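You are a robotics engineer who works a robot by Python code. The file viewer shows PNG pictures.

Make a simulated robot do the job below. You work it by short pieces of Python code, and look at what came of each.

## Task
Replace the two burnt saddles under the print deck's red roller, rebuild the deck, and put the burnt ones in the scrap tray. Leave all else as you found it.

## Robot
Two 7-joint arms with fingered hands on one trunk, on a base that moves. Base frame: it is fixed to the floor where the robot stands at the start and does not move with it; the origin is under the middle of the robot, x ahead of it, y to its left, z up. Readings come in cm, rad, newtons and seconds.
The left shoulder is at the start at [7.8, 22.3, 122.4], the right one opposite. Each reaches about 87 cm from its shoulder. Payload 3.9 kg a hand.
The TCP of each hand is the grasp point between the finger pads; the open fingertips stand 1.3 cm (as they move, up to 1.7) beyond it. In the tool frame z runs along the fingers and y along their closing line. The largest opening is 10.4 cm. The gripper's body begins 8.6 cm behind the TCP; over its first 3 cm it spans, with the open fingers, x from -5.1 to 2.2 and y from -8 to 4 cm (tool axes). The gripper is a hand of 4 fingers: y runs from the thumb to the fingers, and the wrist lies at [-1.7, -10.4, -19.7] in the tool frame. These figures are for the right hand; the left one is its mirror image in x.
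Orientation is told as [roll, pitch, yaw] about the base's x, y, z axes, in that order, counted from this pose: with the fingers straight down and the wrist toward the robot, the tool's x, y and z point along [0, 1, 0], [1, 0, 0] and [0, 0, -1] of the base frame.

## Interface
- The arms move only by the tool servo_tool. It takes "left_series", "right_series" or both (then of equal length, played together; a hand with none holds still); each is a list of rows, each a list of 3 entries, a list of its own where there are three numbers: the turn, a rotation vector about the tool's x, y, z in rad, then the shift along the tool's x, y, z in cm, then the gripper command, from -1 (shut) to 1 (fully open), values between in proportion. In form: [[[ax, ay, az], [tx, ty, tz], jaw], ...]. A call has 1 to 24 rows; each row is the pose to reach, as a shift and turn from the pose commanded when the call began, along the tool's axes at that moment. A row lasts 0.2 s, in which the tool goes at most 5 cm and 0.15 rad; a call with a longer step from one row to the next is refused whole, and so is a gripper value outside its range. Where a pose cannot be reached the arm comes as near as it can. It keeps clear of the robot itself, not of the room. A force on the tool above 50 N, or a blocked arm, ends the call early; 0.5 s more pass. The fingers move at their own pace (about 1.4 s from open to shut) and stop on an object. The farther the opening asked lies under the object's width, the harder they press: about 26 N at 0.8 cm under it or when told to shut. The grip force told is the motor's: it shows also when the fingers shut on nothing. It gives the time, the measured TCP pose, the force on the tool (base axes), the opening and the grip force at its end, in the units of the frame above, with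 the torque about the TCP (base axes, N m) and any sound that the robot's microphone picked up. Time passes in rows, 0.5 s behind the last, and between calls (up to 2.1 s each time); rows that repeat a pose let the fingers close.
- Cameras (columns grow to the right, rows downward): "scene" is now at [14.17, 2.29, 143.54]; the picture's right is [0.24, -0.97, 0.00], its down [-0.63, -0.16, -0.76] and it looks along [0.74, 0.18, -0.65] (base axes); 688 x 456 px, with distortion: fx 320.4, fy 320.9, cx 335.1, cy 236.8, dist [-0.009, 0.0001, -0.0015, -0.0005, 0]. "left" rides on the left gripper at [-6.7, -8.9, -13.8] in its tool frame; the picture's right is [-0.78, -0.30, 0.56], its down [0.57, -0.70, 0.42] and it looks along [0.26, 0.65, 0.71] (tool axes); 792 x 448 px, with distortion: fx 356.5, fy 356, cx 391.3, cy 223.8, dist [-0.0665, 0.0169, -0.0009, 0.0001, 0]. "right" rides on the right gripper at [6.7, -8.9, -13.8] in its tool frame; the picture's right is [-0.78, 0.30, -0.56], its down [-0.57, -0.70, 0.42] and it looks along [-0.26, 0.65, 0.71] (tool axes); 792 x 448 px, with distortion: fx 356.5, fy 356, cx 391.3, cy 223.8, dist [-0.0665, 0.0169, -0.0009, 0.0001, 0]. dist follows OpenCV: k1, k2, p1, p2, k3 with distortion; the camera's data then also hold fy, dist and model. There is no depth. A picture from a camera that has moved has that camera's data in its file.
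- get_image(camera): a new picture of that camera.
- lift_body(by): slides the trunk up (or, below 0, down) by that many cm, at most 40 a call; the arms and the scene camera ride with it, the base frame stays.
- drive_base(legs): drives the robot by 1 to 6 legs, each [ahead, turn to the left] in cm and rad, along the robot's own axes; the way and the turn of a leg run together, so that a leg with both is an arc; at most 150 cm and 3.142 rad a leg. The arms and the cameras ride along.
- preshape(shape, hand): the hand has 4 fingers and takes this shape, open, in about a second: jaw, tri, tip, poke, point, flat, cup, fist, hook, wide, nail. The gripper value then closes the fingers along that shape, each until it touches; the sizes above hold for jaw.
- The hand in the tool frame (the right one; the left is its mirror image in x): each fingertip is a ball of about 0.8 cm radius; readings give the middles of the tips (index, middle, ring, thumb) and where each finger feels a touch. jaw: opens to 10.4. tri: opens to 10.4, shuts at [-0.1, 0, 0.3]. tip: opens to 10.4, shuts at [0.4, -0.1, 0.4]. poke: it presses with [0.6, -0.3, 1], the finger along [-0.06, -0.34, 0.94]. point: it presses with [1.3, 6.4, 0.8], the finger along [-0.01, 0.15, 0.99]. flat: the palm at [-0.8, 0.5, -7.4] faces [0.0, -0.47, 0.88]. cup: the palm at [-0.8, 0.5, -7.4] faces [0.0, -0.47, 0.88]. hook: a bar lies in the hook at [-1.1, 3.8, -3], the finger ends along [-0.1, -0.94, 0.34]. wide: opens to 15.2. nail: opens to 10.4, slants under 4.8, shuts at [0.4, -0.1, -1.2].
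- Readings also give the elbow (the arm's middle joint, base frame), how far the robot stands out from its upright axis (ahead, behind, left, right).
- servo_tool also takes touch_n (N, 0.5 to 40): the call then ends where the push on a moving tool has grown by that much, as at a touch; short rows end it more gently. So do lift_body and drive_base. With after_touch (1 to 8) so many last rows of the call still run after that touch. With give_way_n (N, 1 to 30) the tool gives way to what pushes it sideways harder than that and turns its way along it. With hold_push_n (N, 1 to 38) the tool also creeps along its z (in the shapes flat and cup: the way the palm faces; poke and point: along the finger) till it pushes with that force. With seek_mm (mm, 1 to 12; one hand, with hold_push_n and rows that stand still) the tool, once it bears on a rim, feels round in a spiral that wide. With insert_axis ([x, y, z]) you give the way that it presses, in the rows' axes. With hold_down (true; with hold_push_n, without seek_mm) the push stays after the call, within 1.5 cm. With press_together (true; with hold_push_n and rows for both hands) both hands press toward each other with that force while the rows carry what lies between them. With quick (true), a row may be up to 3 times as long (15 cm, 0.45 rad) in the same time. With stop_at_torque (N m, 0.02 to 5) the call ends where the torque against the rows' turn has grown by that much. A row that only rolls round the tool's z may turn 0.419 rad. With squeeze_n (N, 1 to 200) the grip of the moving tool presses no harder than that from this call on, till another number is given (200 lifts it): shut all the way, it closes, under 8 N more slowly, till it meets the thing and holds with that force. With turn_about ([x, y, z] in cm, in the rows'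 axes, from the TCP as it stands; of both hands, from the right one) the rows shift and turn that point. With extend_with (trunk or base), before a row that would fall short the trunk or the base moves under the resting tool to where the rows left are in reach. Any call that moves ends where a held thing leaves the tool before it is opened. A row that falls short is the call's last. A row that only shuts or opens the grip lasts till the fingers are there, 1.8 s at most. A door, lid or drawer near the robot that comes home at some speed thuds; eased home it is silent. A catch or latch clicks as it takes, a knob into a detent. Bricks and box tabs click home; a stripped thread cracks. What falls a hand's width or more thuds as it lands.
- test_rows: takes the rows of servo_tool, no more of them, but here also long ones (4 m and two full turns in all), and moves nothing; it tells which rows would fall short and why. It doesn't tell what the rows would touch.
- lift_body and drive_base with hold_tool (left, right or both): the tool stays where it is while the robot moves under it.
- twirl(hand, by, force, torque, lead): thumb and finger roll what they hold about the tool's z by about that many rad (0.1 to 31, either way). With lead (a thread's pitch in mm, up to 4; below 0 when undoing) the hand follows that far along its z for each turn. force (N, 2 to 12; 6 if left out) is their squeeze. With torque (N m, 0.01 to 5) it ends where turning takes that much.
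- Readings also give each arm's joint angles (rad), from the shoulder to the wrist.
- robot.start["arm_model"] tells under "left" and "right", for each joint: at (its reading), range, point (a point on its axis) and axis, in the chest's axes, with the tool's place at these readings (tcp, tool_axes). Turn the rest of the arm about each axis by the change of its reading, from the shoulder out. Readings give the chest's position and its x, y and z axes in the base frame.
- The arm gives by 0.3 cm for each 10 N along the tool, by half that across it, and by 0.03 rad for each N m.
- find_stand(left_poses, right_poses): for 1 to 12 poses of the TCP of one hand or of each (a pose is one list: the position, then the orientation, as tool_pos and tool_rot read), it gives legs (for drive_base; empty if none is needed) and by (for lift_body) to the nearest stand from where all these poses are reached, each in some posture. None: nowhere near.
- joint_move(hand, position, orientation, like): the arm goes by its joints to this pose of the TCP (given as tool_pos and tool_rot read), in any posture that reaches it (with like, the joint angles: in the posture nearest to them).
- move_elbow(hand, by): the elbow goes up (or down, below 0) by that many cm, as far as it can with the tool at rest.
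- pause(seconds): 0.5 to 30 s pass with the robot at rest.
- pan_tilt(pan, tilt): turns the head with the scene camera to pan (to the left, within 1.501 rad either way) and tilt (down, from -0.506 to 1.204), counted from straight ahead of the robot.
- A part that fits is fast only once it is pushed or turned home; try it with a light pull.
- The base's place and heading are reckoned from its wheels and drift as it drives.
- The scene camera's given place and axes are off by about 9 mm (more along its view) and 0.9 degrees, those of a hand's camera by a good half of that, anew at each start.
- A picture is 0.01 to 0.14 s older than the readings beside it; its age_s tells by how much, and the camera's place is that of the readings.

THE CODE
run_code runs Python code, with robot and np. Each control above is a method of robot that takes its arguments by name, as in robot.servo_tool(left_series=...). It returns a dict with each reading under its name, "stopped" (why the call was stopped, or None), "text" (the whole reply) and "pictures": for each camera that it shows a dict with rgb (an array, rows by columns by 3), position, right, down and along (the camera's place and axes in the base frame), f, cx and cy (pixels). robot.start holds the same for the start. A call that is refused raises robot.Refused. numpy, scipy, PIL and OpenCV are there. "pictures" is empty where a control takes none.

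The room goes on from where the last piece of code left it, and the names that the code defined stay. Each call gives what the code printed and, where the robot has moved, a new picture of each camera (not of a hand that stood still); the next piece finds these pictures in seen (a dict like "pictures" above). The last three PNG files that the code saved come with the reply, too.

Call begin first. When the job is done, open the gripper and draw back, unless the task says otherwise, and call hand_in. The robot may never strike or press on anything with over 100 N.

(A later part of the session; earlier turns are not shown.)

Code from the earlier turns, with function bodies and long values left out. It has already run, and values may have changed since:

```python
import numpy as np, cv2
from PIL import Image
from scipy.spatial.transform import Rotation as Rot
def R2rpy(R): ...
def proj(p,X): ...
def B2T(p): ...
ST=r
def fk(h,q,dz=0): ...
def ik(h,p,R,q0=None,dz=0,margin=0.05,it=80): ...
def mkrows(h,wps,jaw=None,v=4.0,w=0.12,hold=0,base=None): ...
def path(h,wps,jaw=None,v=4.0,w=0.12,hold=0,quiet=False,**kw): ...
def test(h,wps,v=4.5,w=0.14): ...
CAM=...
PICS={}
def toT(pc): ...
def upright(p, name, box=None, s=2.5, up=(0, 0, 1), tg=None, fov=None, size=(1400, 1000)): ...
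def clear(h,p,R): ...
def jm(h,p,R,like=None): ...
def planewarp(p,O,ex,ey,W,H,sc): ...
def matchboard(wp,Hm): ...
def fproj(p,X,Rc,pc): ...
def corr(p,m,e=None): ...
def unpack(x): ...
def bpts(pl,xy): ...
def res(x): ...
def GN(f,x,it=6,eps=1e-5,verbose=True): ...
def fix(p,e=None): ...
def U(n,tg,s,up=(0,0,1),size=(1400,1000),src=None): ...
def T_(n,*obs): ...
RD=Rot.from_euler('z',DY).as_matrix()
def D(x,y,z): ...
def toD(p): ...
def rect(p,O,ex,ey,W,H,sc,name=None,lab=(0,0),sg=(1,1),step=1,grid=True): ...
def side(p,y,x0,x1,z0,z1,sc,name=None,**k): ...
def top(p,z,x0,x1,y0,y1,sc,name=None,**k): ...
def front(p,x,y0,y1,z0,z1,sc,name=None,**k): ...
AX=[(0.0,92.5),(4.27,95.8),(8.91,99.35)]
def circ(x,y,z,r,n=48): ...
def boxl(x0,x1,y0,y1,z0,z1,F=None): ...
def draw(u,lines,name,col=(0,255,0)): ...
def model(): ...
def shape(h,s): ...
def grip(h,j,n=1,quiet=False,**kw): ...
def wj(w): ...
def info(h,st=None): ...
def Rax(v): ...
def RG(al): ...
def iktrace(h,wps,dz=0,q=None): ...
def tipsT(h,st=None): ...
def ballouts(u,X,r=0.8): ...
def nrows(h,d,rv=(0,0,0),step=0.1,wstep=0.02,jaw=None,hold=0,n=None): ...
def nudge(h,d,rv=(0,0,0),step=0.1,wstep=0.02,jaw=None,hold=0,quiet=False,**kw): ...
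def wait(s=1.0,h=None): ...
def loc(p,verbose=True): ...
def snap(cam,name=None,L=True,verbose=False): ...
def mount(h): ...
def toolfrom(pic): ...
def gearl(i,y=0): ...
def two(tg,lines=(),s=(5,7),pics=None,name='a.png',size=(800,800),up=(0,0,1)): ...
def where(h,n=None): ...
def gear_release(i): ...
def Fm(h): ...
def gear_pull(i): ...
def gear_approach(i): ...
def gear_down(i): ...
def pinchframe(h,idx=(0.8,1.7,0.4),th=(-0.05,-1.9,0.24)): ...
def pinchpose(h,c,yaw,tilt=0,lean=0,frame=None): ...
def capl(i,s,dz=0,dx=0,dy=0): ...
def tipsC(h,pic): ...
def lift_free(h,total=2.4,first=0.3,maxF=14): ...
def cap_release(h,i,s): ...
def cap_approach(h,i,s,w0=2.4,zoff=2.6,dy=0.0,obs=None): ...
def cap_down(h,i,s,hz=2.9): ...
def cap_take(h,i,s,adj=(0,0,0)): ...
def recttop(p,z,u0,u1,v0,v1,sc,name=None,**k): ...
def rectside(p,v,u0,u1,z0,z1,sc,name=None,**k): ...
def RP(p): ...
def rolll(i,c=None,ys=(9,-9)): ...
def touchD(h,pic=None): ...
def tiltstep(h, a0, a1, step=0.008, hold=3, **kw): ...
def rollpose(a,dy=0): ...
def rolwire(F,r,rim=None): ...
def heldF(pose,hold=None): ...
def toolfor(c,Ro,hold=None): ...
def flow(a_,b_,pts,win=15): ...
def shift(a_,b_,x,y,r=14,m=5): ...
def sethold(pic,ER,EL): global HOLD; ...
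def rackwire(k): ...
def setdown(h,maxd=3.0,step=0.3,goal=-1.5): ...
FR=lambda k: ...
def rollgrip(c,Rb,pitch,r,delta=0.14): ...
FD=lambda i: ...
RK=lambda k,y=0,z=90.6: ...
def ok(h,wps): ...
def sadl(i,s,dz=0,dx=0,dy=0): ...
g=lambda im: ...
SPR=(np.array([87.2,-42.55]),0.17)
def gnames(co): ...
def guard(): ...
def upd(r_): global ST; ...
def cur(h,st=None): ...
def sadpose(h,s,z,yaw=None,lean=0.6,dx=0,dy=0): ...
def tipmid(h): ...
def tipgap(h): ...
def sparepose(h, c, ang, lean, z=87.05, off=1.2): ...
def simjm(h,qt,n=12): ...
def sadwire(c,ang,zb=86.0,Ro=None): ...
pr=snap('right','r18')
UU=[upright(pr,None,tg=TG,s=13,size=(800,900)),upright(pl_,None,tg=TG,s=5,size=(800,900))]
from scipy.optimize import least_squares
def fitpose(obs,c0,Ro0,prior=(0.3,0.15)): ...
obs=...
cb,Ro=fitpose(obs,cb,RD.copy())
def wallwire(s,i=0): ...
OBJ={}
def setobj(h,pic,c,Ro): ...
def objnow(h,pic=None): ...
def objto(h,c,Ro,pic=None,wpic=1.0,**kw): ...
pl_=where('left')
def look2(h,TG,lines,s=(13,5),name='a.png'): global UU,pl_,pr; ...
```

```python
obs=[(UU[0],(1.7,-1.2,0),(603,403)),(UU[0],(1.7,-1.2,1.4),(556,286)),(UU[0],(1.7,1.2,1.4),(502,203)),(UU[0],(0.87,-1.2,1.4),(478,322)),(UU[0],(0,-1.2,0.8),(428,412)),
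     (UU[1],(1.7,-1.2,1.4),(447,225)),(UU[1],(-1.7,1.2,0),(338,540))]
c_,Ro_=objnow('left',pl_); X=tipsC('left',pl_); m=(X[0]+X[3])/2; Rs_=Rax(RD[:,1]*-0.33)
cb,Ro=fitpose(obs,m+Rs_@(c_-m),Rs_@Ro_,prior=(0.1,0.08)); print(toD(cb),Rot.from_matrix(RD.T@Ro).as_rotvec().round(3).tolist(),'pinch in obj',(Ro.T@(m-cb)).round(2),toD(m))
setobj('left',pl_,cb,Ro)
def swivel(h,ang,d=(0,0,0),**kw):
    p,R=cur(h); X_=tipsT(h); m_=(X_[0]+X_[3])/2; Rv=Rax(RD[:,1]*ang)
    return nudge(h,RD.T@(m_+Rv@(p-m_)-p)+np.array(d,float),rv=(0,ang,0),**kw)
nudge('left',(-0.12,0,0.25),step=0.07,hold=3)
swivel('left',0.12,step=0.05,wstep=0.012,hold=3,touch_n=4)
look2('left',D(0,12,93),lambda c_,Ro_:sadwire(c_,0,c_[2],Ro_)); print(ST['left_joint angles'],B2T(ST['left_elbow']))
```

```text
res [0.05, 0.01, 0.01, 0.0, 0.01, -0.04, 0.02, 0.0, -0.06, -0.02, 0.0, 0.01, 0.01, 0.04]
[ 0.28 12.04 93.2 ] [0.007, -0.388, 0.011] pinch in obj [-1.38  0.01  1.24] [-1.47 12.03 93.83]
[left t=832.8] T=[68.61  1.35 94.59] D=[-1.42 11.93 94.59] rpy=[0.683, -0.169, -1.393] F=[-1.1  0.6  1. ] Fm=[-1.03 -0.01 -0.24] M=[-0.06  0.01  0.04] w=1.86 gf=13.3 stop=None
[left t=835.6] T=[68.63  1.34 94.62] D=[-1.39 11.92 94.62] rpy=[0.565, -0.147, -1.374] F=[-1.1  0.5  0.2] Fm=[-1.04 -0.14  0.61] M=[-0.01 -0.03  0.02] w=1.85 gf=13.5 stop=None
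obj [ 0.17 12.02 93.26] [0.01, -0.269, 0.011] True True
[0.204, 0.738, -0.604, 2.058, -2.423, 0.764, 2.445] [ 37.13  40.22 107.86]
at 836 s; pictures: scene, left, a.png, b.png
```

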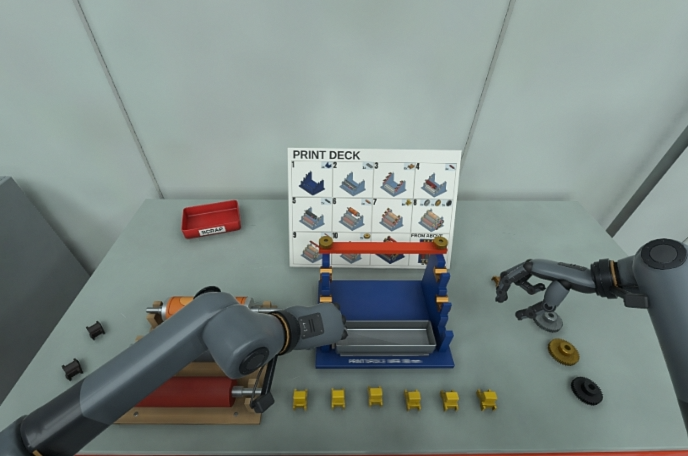

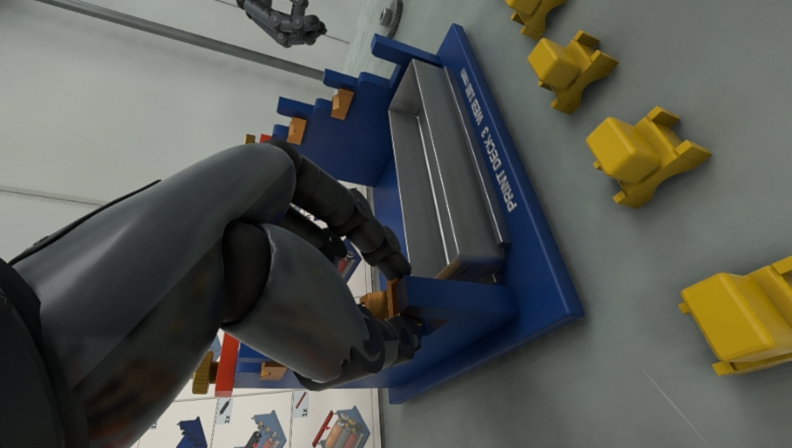

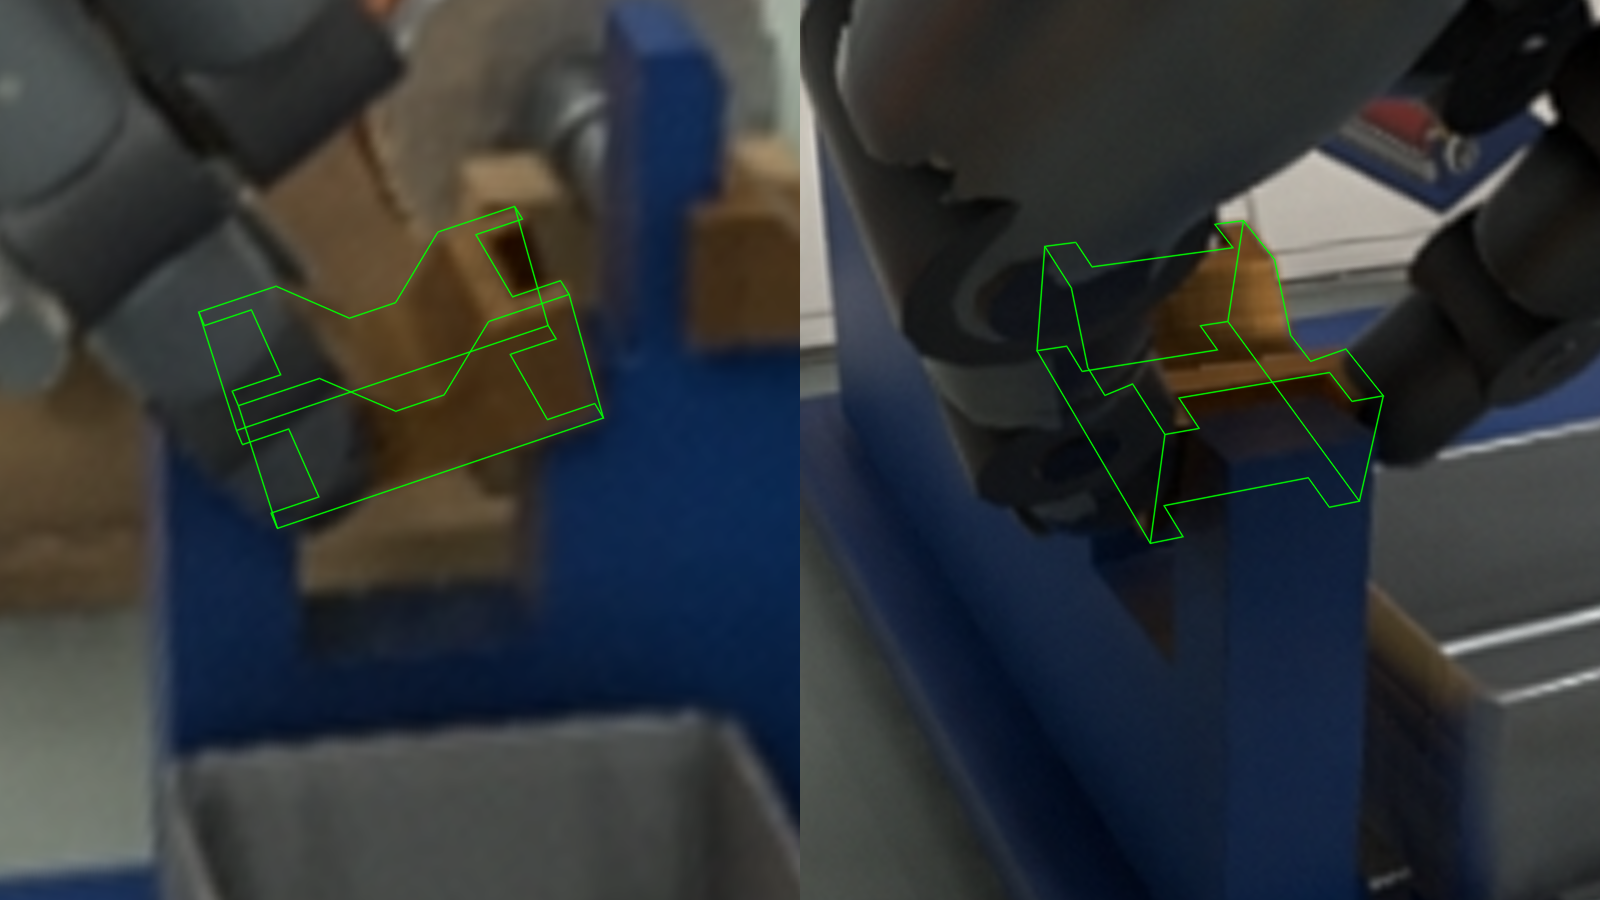

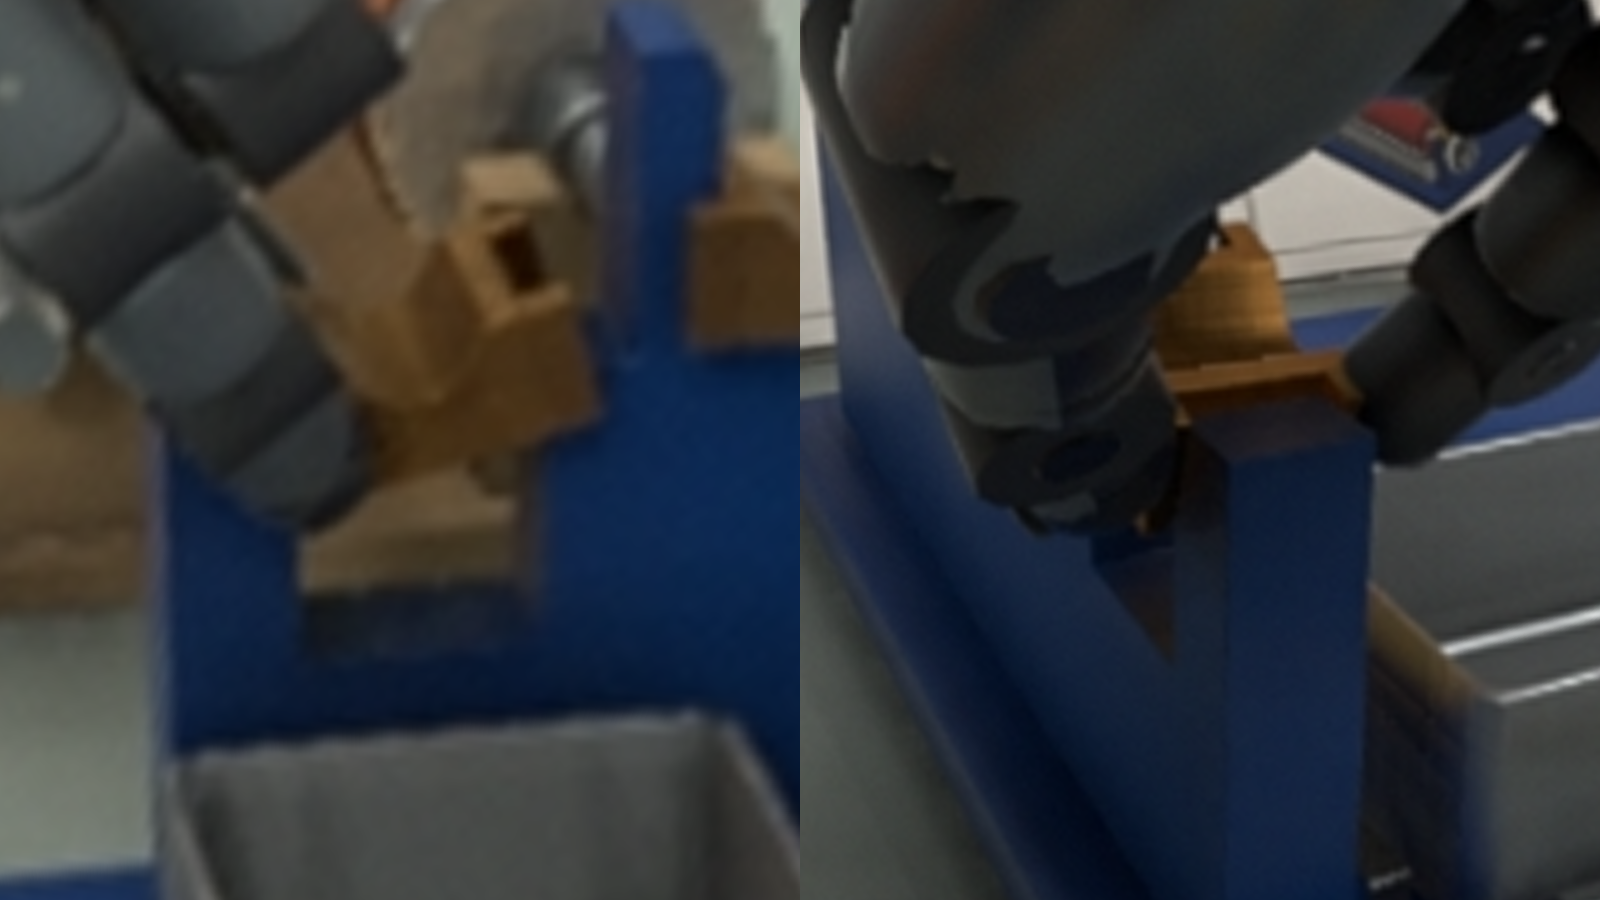

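```python
for k in range(3):
    f_=Fm('left'); dx_=float(np.clip(f_[0]*0.08,-0.12,0.12))
    swivel('left',0.095,d=(dx_,0,0.08),step=0.05,wstep=0.012,hold=3,touch_n=4); print(tipgap('left'))
look2('left',D(0,12,93),lambda c_,Ro_:sadwire(c_,0,c_[2],Ro_)); print(ST['left_joint angles'],B2T(ST['left_elbow']))
```

```text
[left t=838.0] T=[68.77  1.39 94.59] D=[-1.26 11.96 94.59] rpy=[0.471, -0.131, -1.361] F=[ 4.  -0.9 -0.9] Fm=[ 2.58 -0.33 -0.8 ] M=[-0.   -0.01 -0.05] w=1.88 gf=12.8 stop=None
3.5196306624417284
[left t=840.4] T=[68.95  1.37 94.55] D=[-1.08 11.94 94.55] rpy=[0.376, -0.109, -1.345] F=[ 0.5 -1.4 -1.3] Fm=[ 0.64 -0.41 -1.09] M=[-0.02 -0.01  0.01] w=1.87 gf=13.1 stop=None
3.438851552480857
[left t=843.0] T=[69.03  1.49 94.86] D=[-1.   12.06 94.86] rpy=[0.285, -0.089, -1.336] F=[ 0.5 -1.3  0. ] Fm=[ 0.56 -0.81 -1.72] M=[-0.02 -0.    0.04] w=1.87 gf=12.8 stop=None
3.438851552480857
obj [ 0.08 12.11 92.94] [0.01, 0.015, 0.014] None True
[0.347, 0.709, -0.597, 1.918, -2.161, 0.972, 2.466] [ 41.57  39.29 108.78]
at 843 s; pictures: scene, left, a.png, b.png
```

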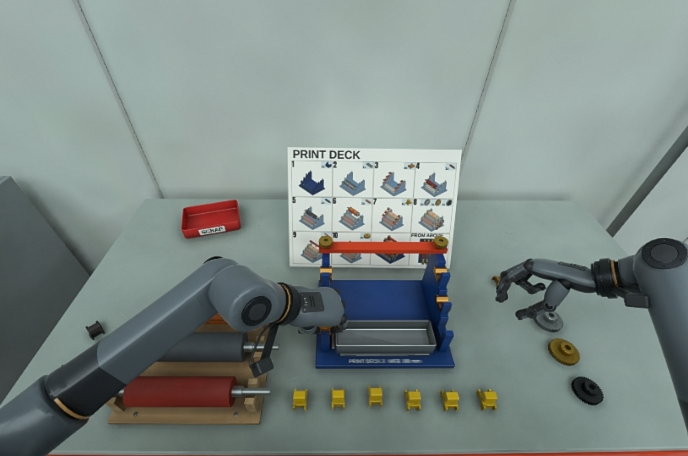

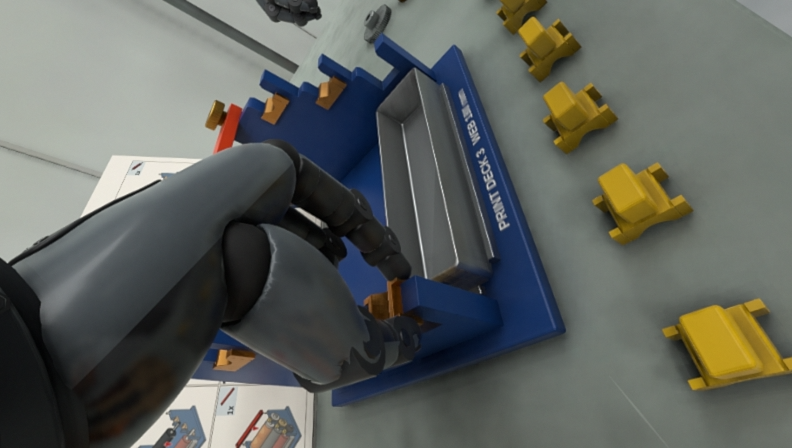

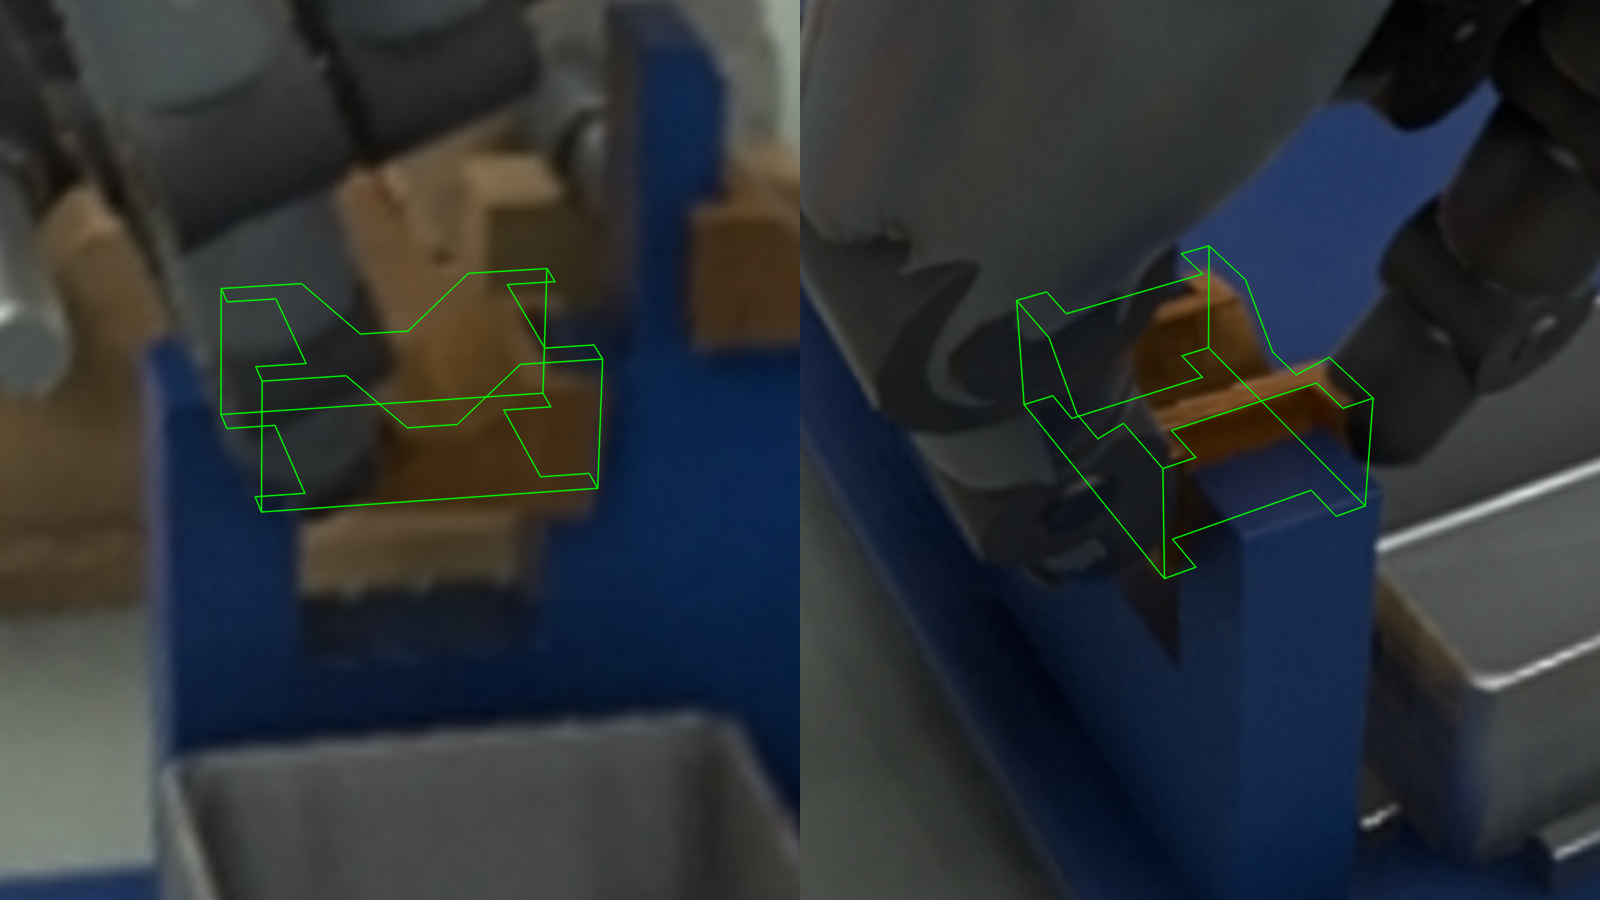

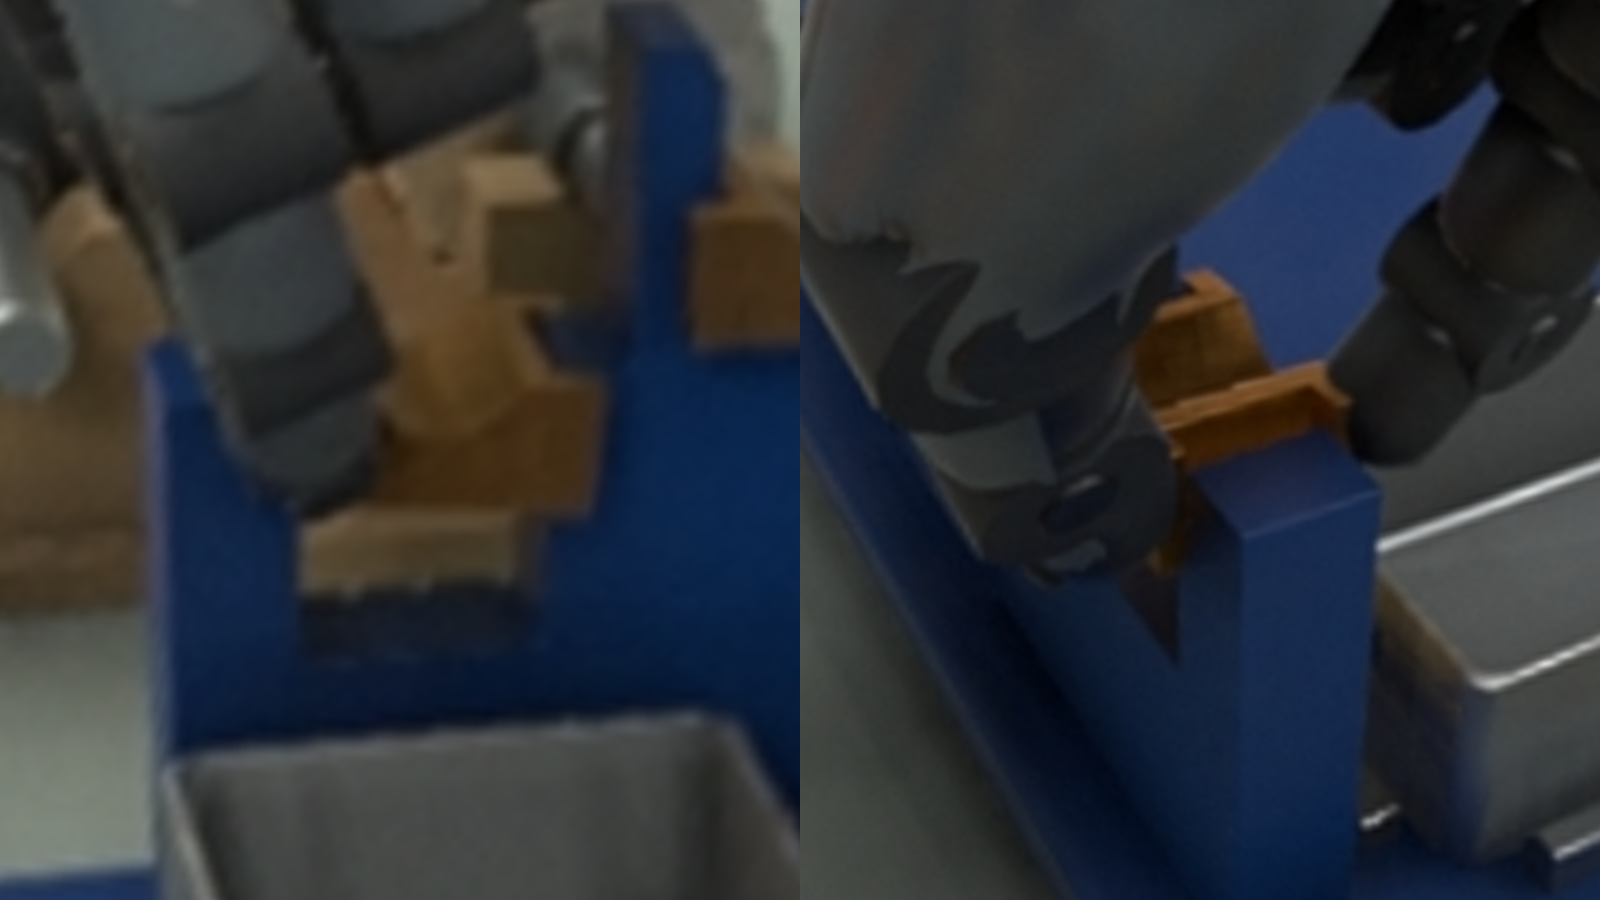

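```python
swivel('left',-0.05,d=(0,-0.03,-0.3),step=0.06,wstep=0.012,hold=3,touch_n=3)
for k in range(5):
    f_=Fm('left') if ST.get('left_mean force') else np.zeros(3)
    r_=nudge('left',(float(np.clip(f_[0]*0.04,-.08,.08)),float(np.clip(f_[1]*0.04,-.08,.08)),-0.45),step=0.07,hold=3,touch_n=3); c_,_=objnow('left'); print('   obj',toD(c_),tipgap('left'))
    if r_['stopped']: break
wait(0.6,'left'); touchD('left')
look2('left',D(0,12,93),lambda c_,Ro_:sadwire(D(0.1,12.05,0),0,91.1,RD));
```

```text
[left t=844.7] T=[68.99  1.4  94.35] D=[-1.04 11.97 94.35] rpy=[0.331, -0.1, -1.339] F=[-0.7  0.2 -0.7] Fm=[-0.22  0.   -0.63] M=[-0.02  0.02  0.  ] w=1.87 gf=13.2 stop=None
[left t=846.9] T=[69.06  1.36 93.95] D=[-0.96 11.93 93.95] rpy=[0.331, -0.1, -1.339] F=[-0.7 -0.3 -0.8] Fm=[-0.29 -0.29 -0.43] M=[-0.   -0.01  0.  ] w=1.87 gf=13.2 stop=None
   obj [ 0.17 12.   92.34] 3.438851552480857
[left t=849.1] T=[69.01  1.31 93.46] D=[-1.02 11.88 93.46] rpy=[0.331, -0.1, -1.339] F=[ 1.8 -0.5 -0.6] Fm=[ 1.3  -0.62 -0.2 ] M=[-0.01 -0.03  0.03] w=1.82 gf=13.0 stop=None
   obj [ 0.11 11.96 91.85] 3.505395840700448
[left t=851.3] T=[68.99  1.38 93.13] D=[-1.04 11.95 93.13] rpy=[0.331, -0.1, -1.339] F=[-0.7 -0.1 -1.2] Fm=[-0.4  -0.01 -0.3 ] M=[-0.02 -0.01 -0.03] w=1.82 gf=13.1 stop=None
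   obj [ 0.09 12.02 91.52] 3.593702825777335
   >> stopped in row 9 (left hand): the force on the tool changed by as much as was asked; the commanded pose now lies on the row's line, as far along as the tool got
[left t=853.7] T=[68.91  1.32 92.79] D=[-1.12 11.89 92.79] rpy=[0.331, -0.1, -1.339] F=[0.6 0.8 1.3] Fm=[ 0.52 -0.68  2.22] M=[ 0.01 -0.04  0.02] w=1.82 gf=13.3 stop=stopped in row 9 (left hand): the force on the tool changed by as much as was asked; the commanded pose now lies on the row's line, as far along as the tool got
   obj [ 0.01 11.96 91.18] 3.593702825777335
[left t=854.3] T=[68.92  1.32 92.79] D=[-1.11 11.89 92.79] rpy=[0.331, -0.1, -1.339] F=[-0.1  0.1  0.8] Fm=[-0.06 -0.21  0.94] M=[ 0.02 -0.04  0.  ] w=1.82 gf=13.7 stop=None
touch [[-1.38, 10.86, 92.3], None, None, [-1.4, 13.23, 92.34]]
obj [ 0.14 12.03 91.11] [0.01, -0.029, 0.017] None True
at 854 s; pictures: scene, left, a.png, b.png
```

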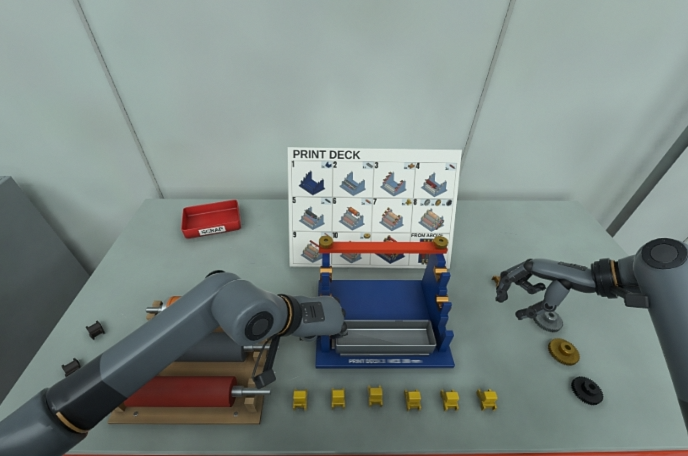

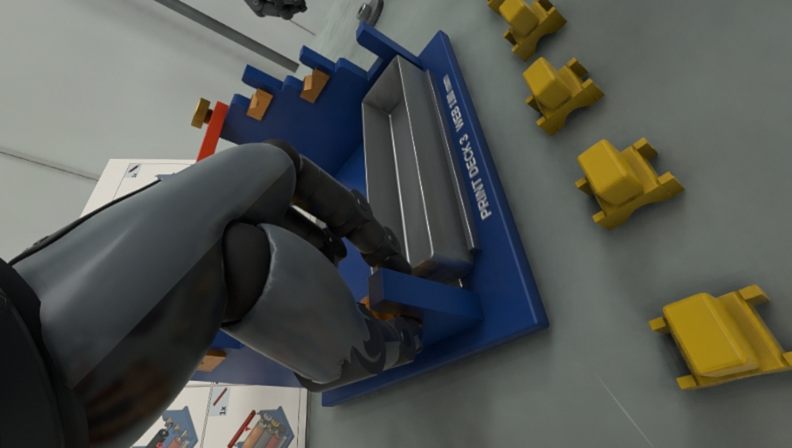

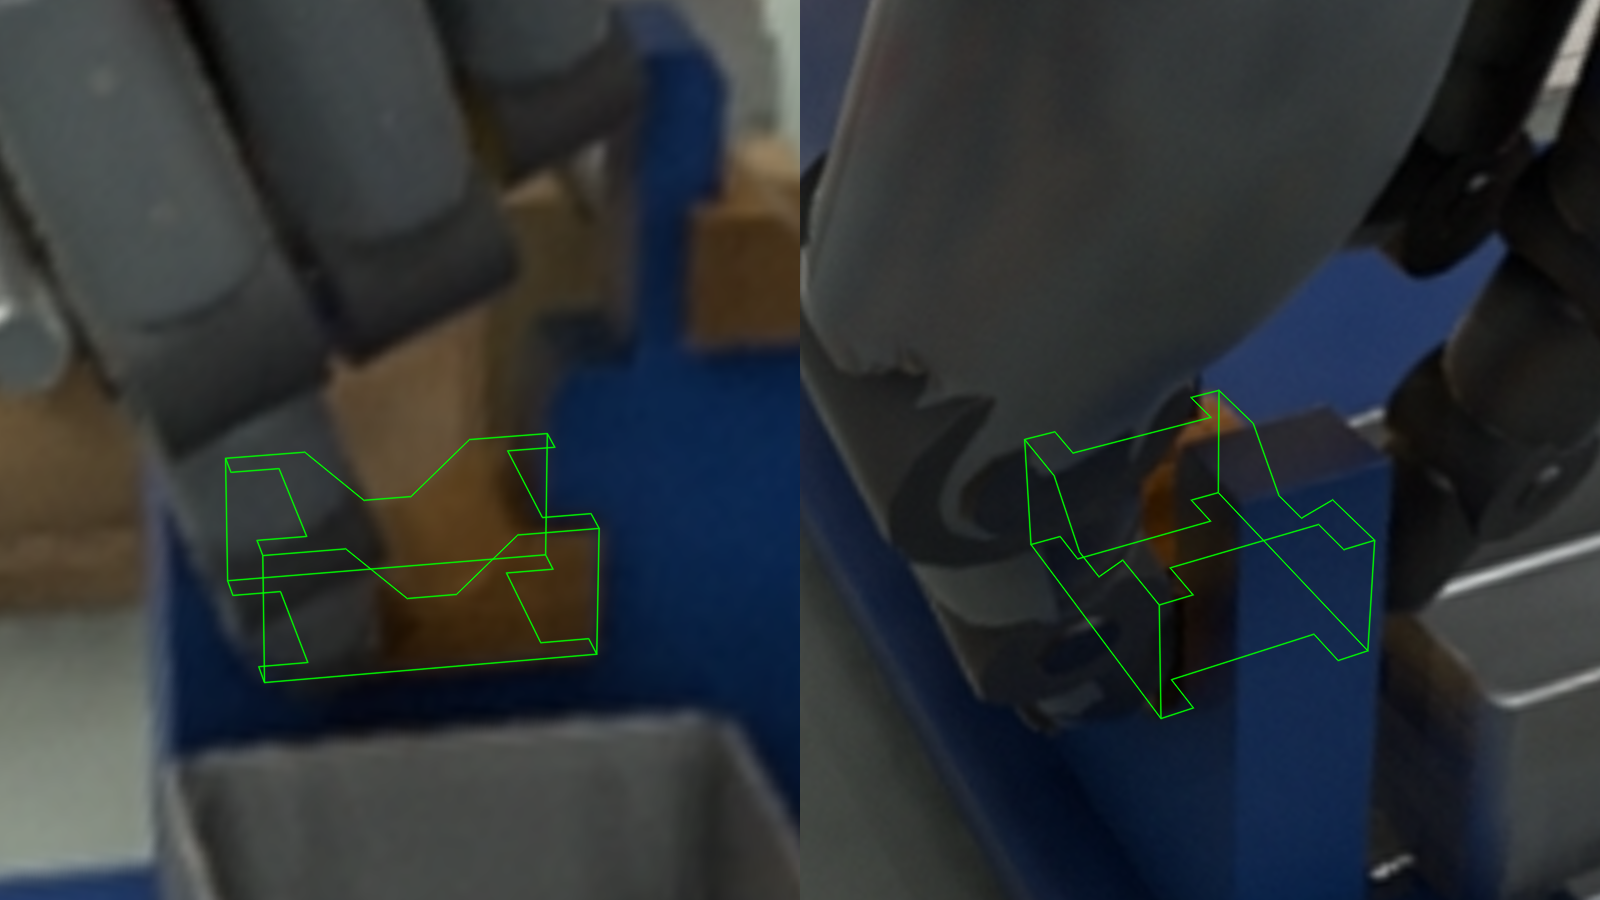

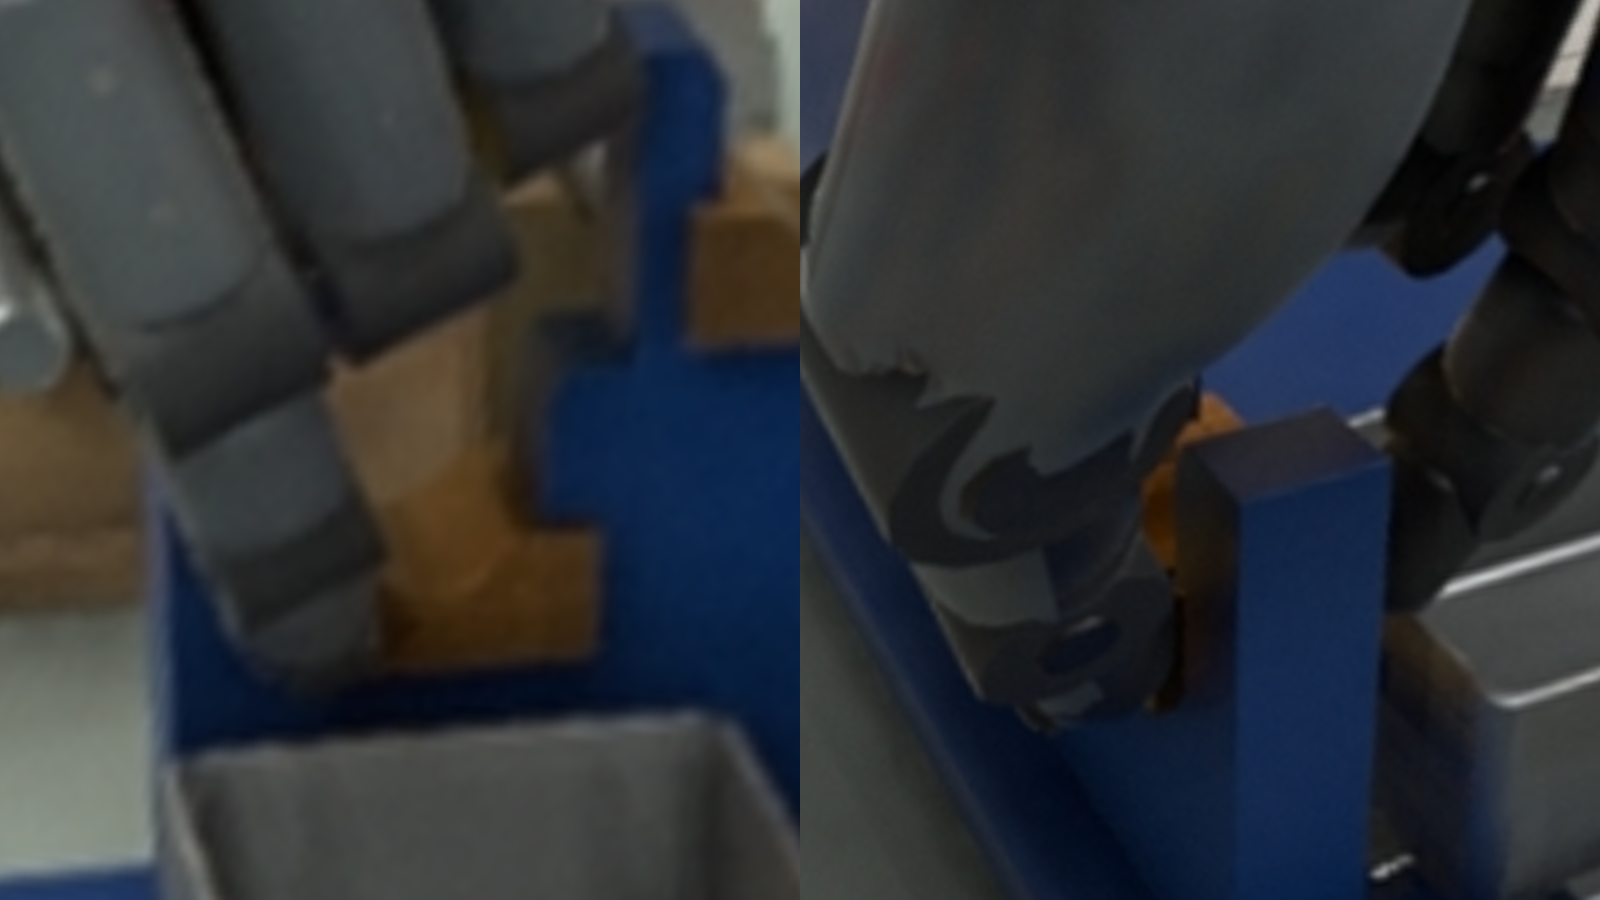

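```python
nudge('left',(0,0,-0.3),step=0.06,hold=3,touch_n=5)
nudge('left',(0,0,0.15),step=0.08,hold=2)
grip('left',wj(3.1),n=2); touchD('left')
nudge('left',(-0.4,0,1.0),step=0.15,hold=1,touch_n=4)
nudge('left',(-1.5,0,6),step=0.5,hold=2,touch_n=4)
pl_=snap('left'); pr=snap('right')
Image.fromarray(np.hstack([side(pr,10.8,-4,6,89,97,75),side(PICS['r13'],10.8,-4,6,89,97,75)])).save('a.png')
two(D(0,12,92.5),sadwire(D(0.05,12.05,0),0,91.1,RD),s=(12,6),name='b.png')
```

```text
>> stopped in row 8 (left hand): the force on the tool changed by as much as was asked; the commanded pose now lies on the row's line, as far along as the tool got
[left t=856.3] T=[68.91  1.29 92.76] D=[-1.12 11.86 92.76] rpy=[0.331, -0.1, -1.339] F=[0.3 0.2 1.8] Fm=[-1.18  0.87  6.05] M=[ 0.02  0.02 -0.04] w=1.87 gf=12.9 stop=stopped in row 8 (left hand): the force on the tool changed by as much as was asked; the commanded pose now lies on the row's line, as far along as the tool got
[left t=857.3] T=[68.94  1.32 92.8 ] D=[-1.09 11.89 92.8 ] rpy=[0.33, -0.098, -1.339] F=[ 0.2 -0.1  0. ] Fm=[-0.43 -0.8   1.04] M=[ 0.03 -0.01  0.  ] w=1.87 gf=12.9 stop=None
[left t=859.0] T=[68.95  1.32 92.78] D=[-1.08 11.89 92.78] rpy=[0.33, -0.099, -1.34] F=[ 1.5  0.3 -0.1] Fm=[-0.16 -0.12  0.13] M=[ 0.02 -0.01  0.02] w=3.18 gf=0.0 stop=None
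   tips [[-0.89, 2.26, 0.36], [1.13, -0.32, -4.65], [2.98, -0.7, -5.39], [-0.04, -2.48, 0.26]]
touch []
[left t=861.0] T=[68.7   1.21 93.71] D=[-1.33 11.78 93.71] rpy=[0.33, -0.099, -1.34] F=[-0.5  1.  -0.1] M=[0.   0.   0.02] w=3.18 gf=0.2 stop=None
[left t=864.2] T=[67.12  1.19 99.8 ] D=[-2.91 11.77 99.8 ] rpy=[0.33, -0.099, -1.34] F=[-0.1  0.2  0.2] Fm=[-0.09 -0.12 -0.21] M=[ 0.03 -0.01  0.  ] w=3.18 gf=0.1 stop=None
at 864 s; pictures: scene, left, a.png, b.png
```

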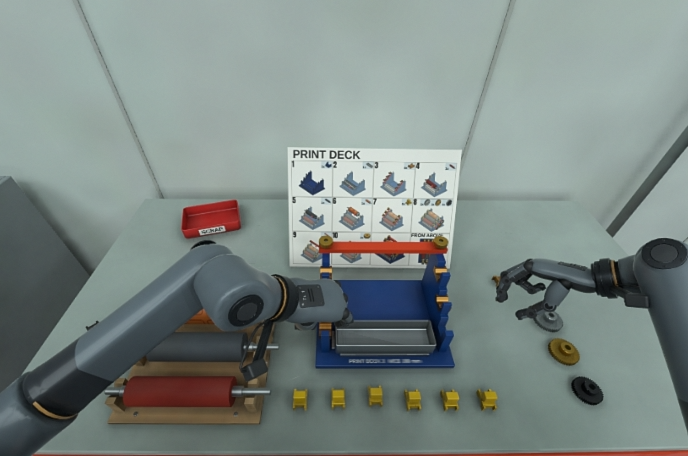

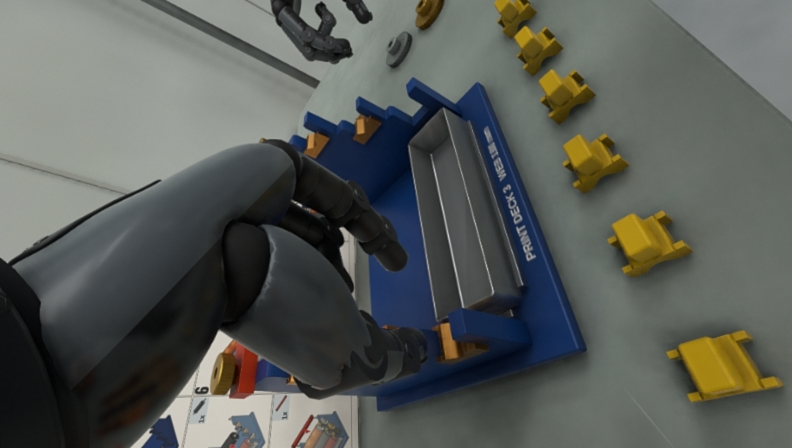

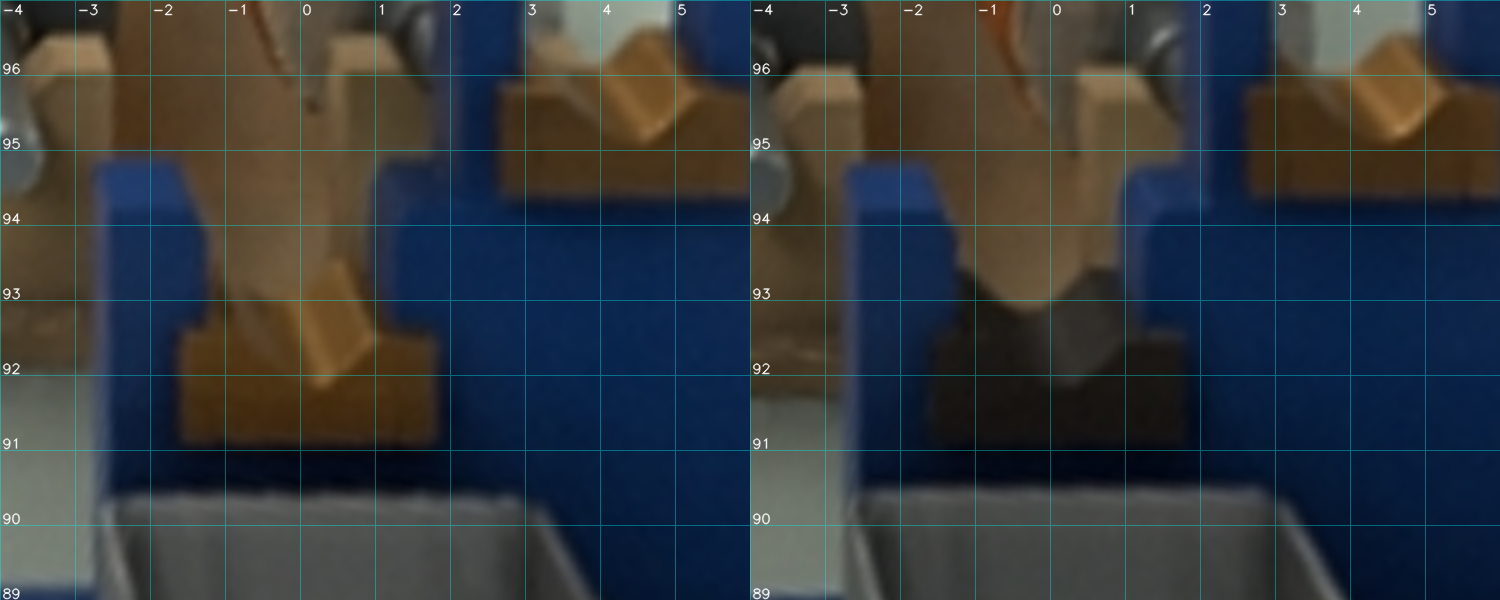

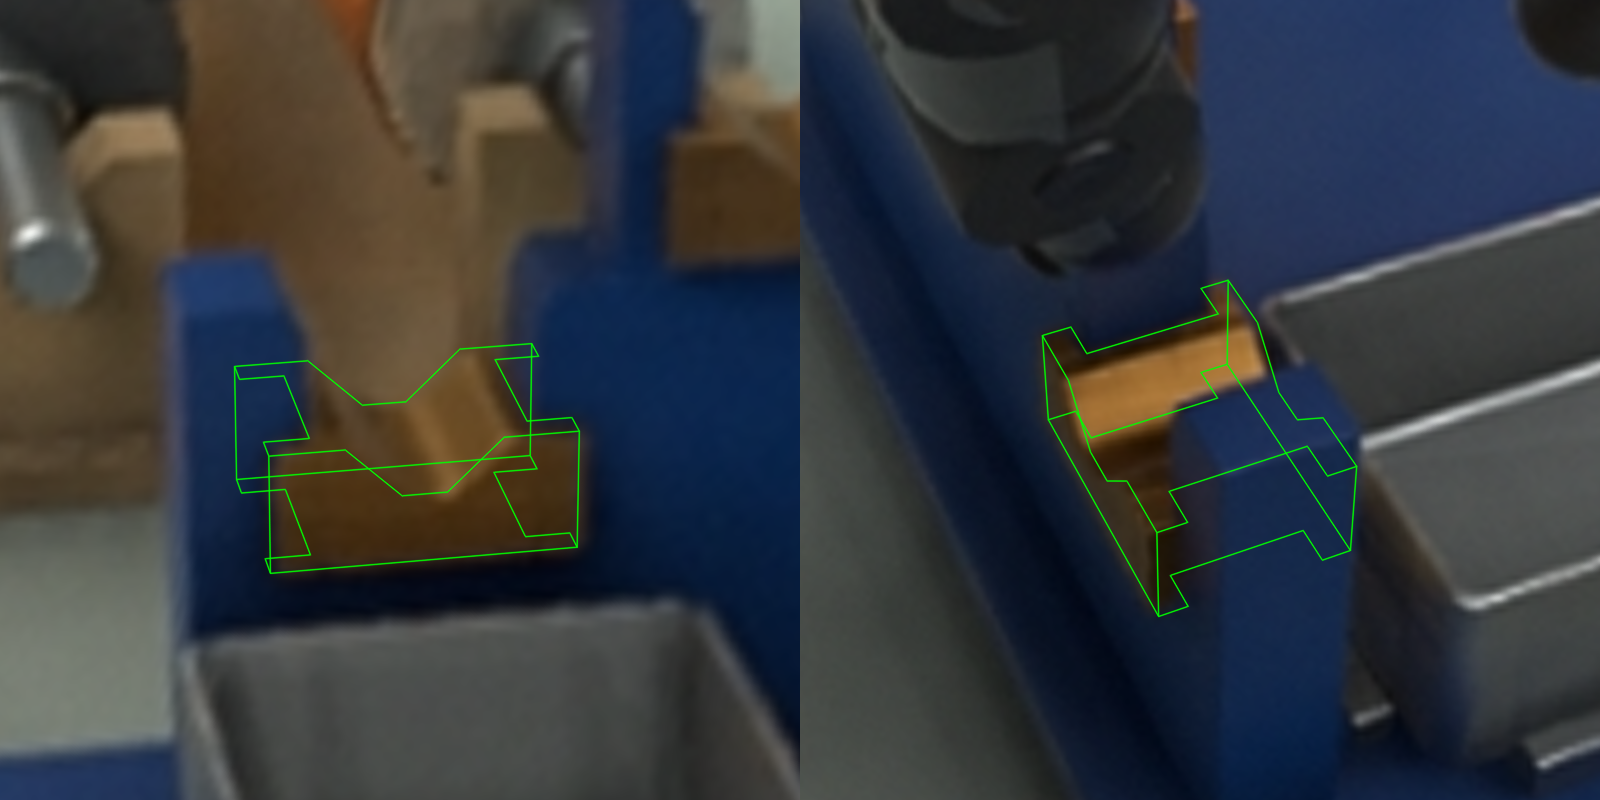

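```python
pO,RO=cur('left',PICS['l13']['st']); pO=pO+[0,0,1.5]; LOBS=(pO,RO)
p0_,Rc_=cur('left')
W=[(p0_+[-1,3,5],None),(pO+[0,0,4],RO),(pO,RO)]
if ok('left',W): path('left',W,v=2,w=0.06,hold=1)
print(ST['left_joint angles'],B2T(ST['left_elbow']))
ANGR=SPR[1]-np.pi/2
ps,Rs=sparepose('right',SPR[0],ANGR,0.5); print(ps,R2rpy(Rs),'cam',ps+Rs@CAM['right']['p'],clear('right',ps,Rs))
p0_,Rc_=cur('right')
W=[(p0_+[0,-5,6],None),(ps+[-2,-2,17],Rs),(ps+[0,0,4],Rs),(ps,Rs)]
test('right',W)
q=np.array(ST['right_joint angles']); rows,_=mkrows('right',W,v=3,w=0.1)
for P_,R_ in rows[::2]:
    q,e1,e2=ik('right',P_,R_,q0=q); print(P_.round(0),q.round(2),round(e1,2),fk('right',q)[2][3].round(0),(P_+R_@CAM['right']['p']).round(0))
```

```text
[left t=869.0] T=[ 70.84  13.75 100.46] D=[  0.91  24.3  100.46] rpy=[-0.436, -0.113, -0.571] F=[-0.3  0.7 -0.1] M=[-0.02  0.05  0.02] w=3.18 gf=0.0 stop=None
[0.105, 0.731, -0.113, 1.829, -1.789, 1.148, 2.925] [ 34.77  41.05 107.79]
[ 87.03 -41.59  87.57] [-0.49 -0.13 -0.  ] cam [ 77.17 -29.3   95.43] -1.2
every row is in reach
right fingertips at the last pose, as now bent (base frame): [[97.0, -14.7, 86.9], [97.4, -16.4, 87.8], [93.7, -16.4, 93.5], [93.0, -16.6, 86.9]]
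[ 72. -36. 101.] [ 0.07  0.73  0.32  1.75  1.54 -1.53 -0.4 ] 0.0 [ 34. -42. 108.] [ 63. -42. 115.]
[ 72. -39. 105.] [ 0.12  0.8   0.39  1.7   1.6  -1.61 -0.39] 0.0 [ 35. -44. 110.] [ 63. -46. 119.]
[ 74. -40. 105.] [ 0.1   0.82  0.34  1.79  1.43 -1.49 -0.32] 0.0 [ 34. -44. 110.] [ 64. -43. 119.]
[ 76. -41. 105.] [ 0.09  0.84  0.26  1.87  1.23 -1.38 -0.22] 0.0 [ 34. -44. 111.] [ 65. -41. 119.]
[ 78. -42. 105.] [ 0.11  0.86  0.16  1.91  0.99 -1.3  -0.09] 0.0 [ 35. -44. 111.] [ 67. -38. 118.]
[ 81. -42. 105.] [ 0.15  0.87  0.03  1.92  0.73 -1.25  0.05] 0.0 [ 36. -44. 111.] [ 69. -35. 116.]
[ 83. -43. 105.] [ 0.21  0.86 -0.1   1.88  0.46 -1.24  0.19] 0.0 [ 37. -44. 111.] [ 72. -33. 115.]
[ 85. -44. 105.] [ 0.3   0.83 -0.24  1.79  0.19 -1.25  0.31] 0.0 [ 40. -43. 111.] [ 75. -31. 112.]
[ 86. -43.  99.] [ 0.28  0.78 -0.3   1.69  0.1  -1.15  0.37] 0.0 [ 40. -41. 110.] [ 76. -30. 107.]
[ 87. -42.  94.] [ 0.28  0.71 -0.37  1.57  0.01 -1.04  0.43] 0.0 [ 40. -40. 108.] [ 77. -30. 102.]
[ 87. -42.  90.] [ 0.29  0.66 -0.41  1.44 -0.07 -0.94  0.48] 0.0 [ 40. -38. 107.] [ 77. -29.  97.]
at 869 s; pictures: scene, left
```

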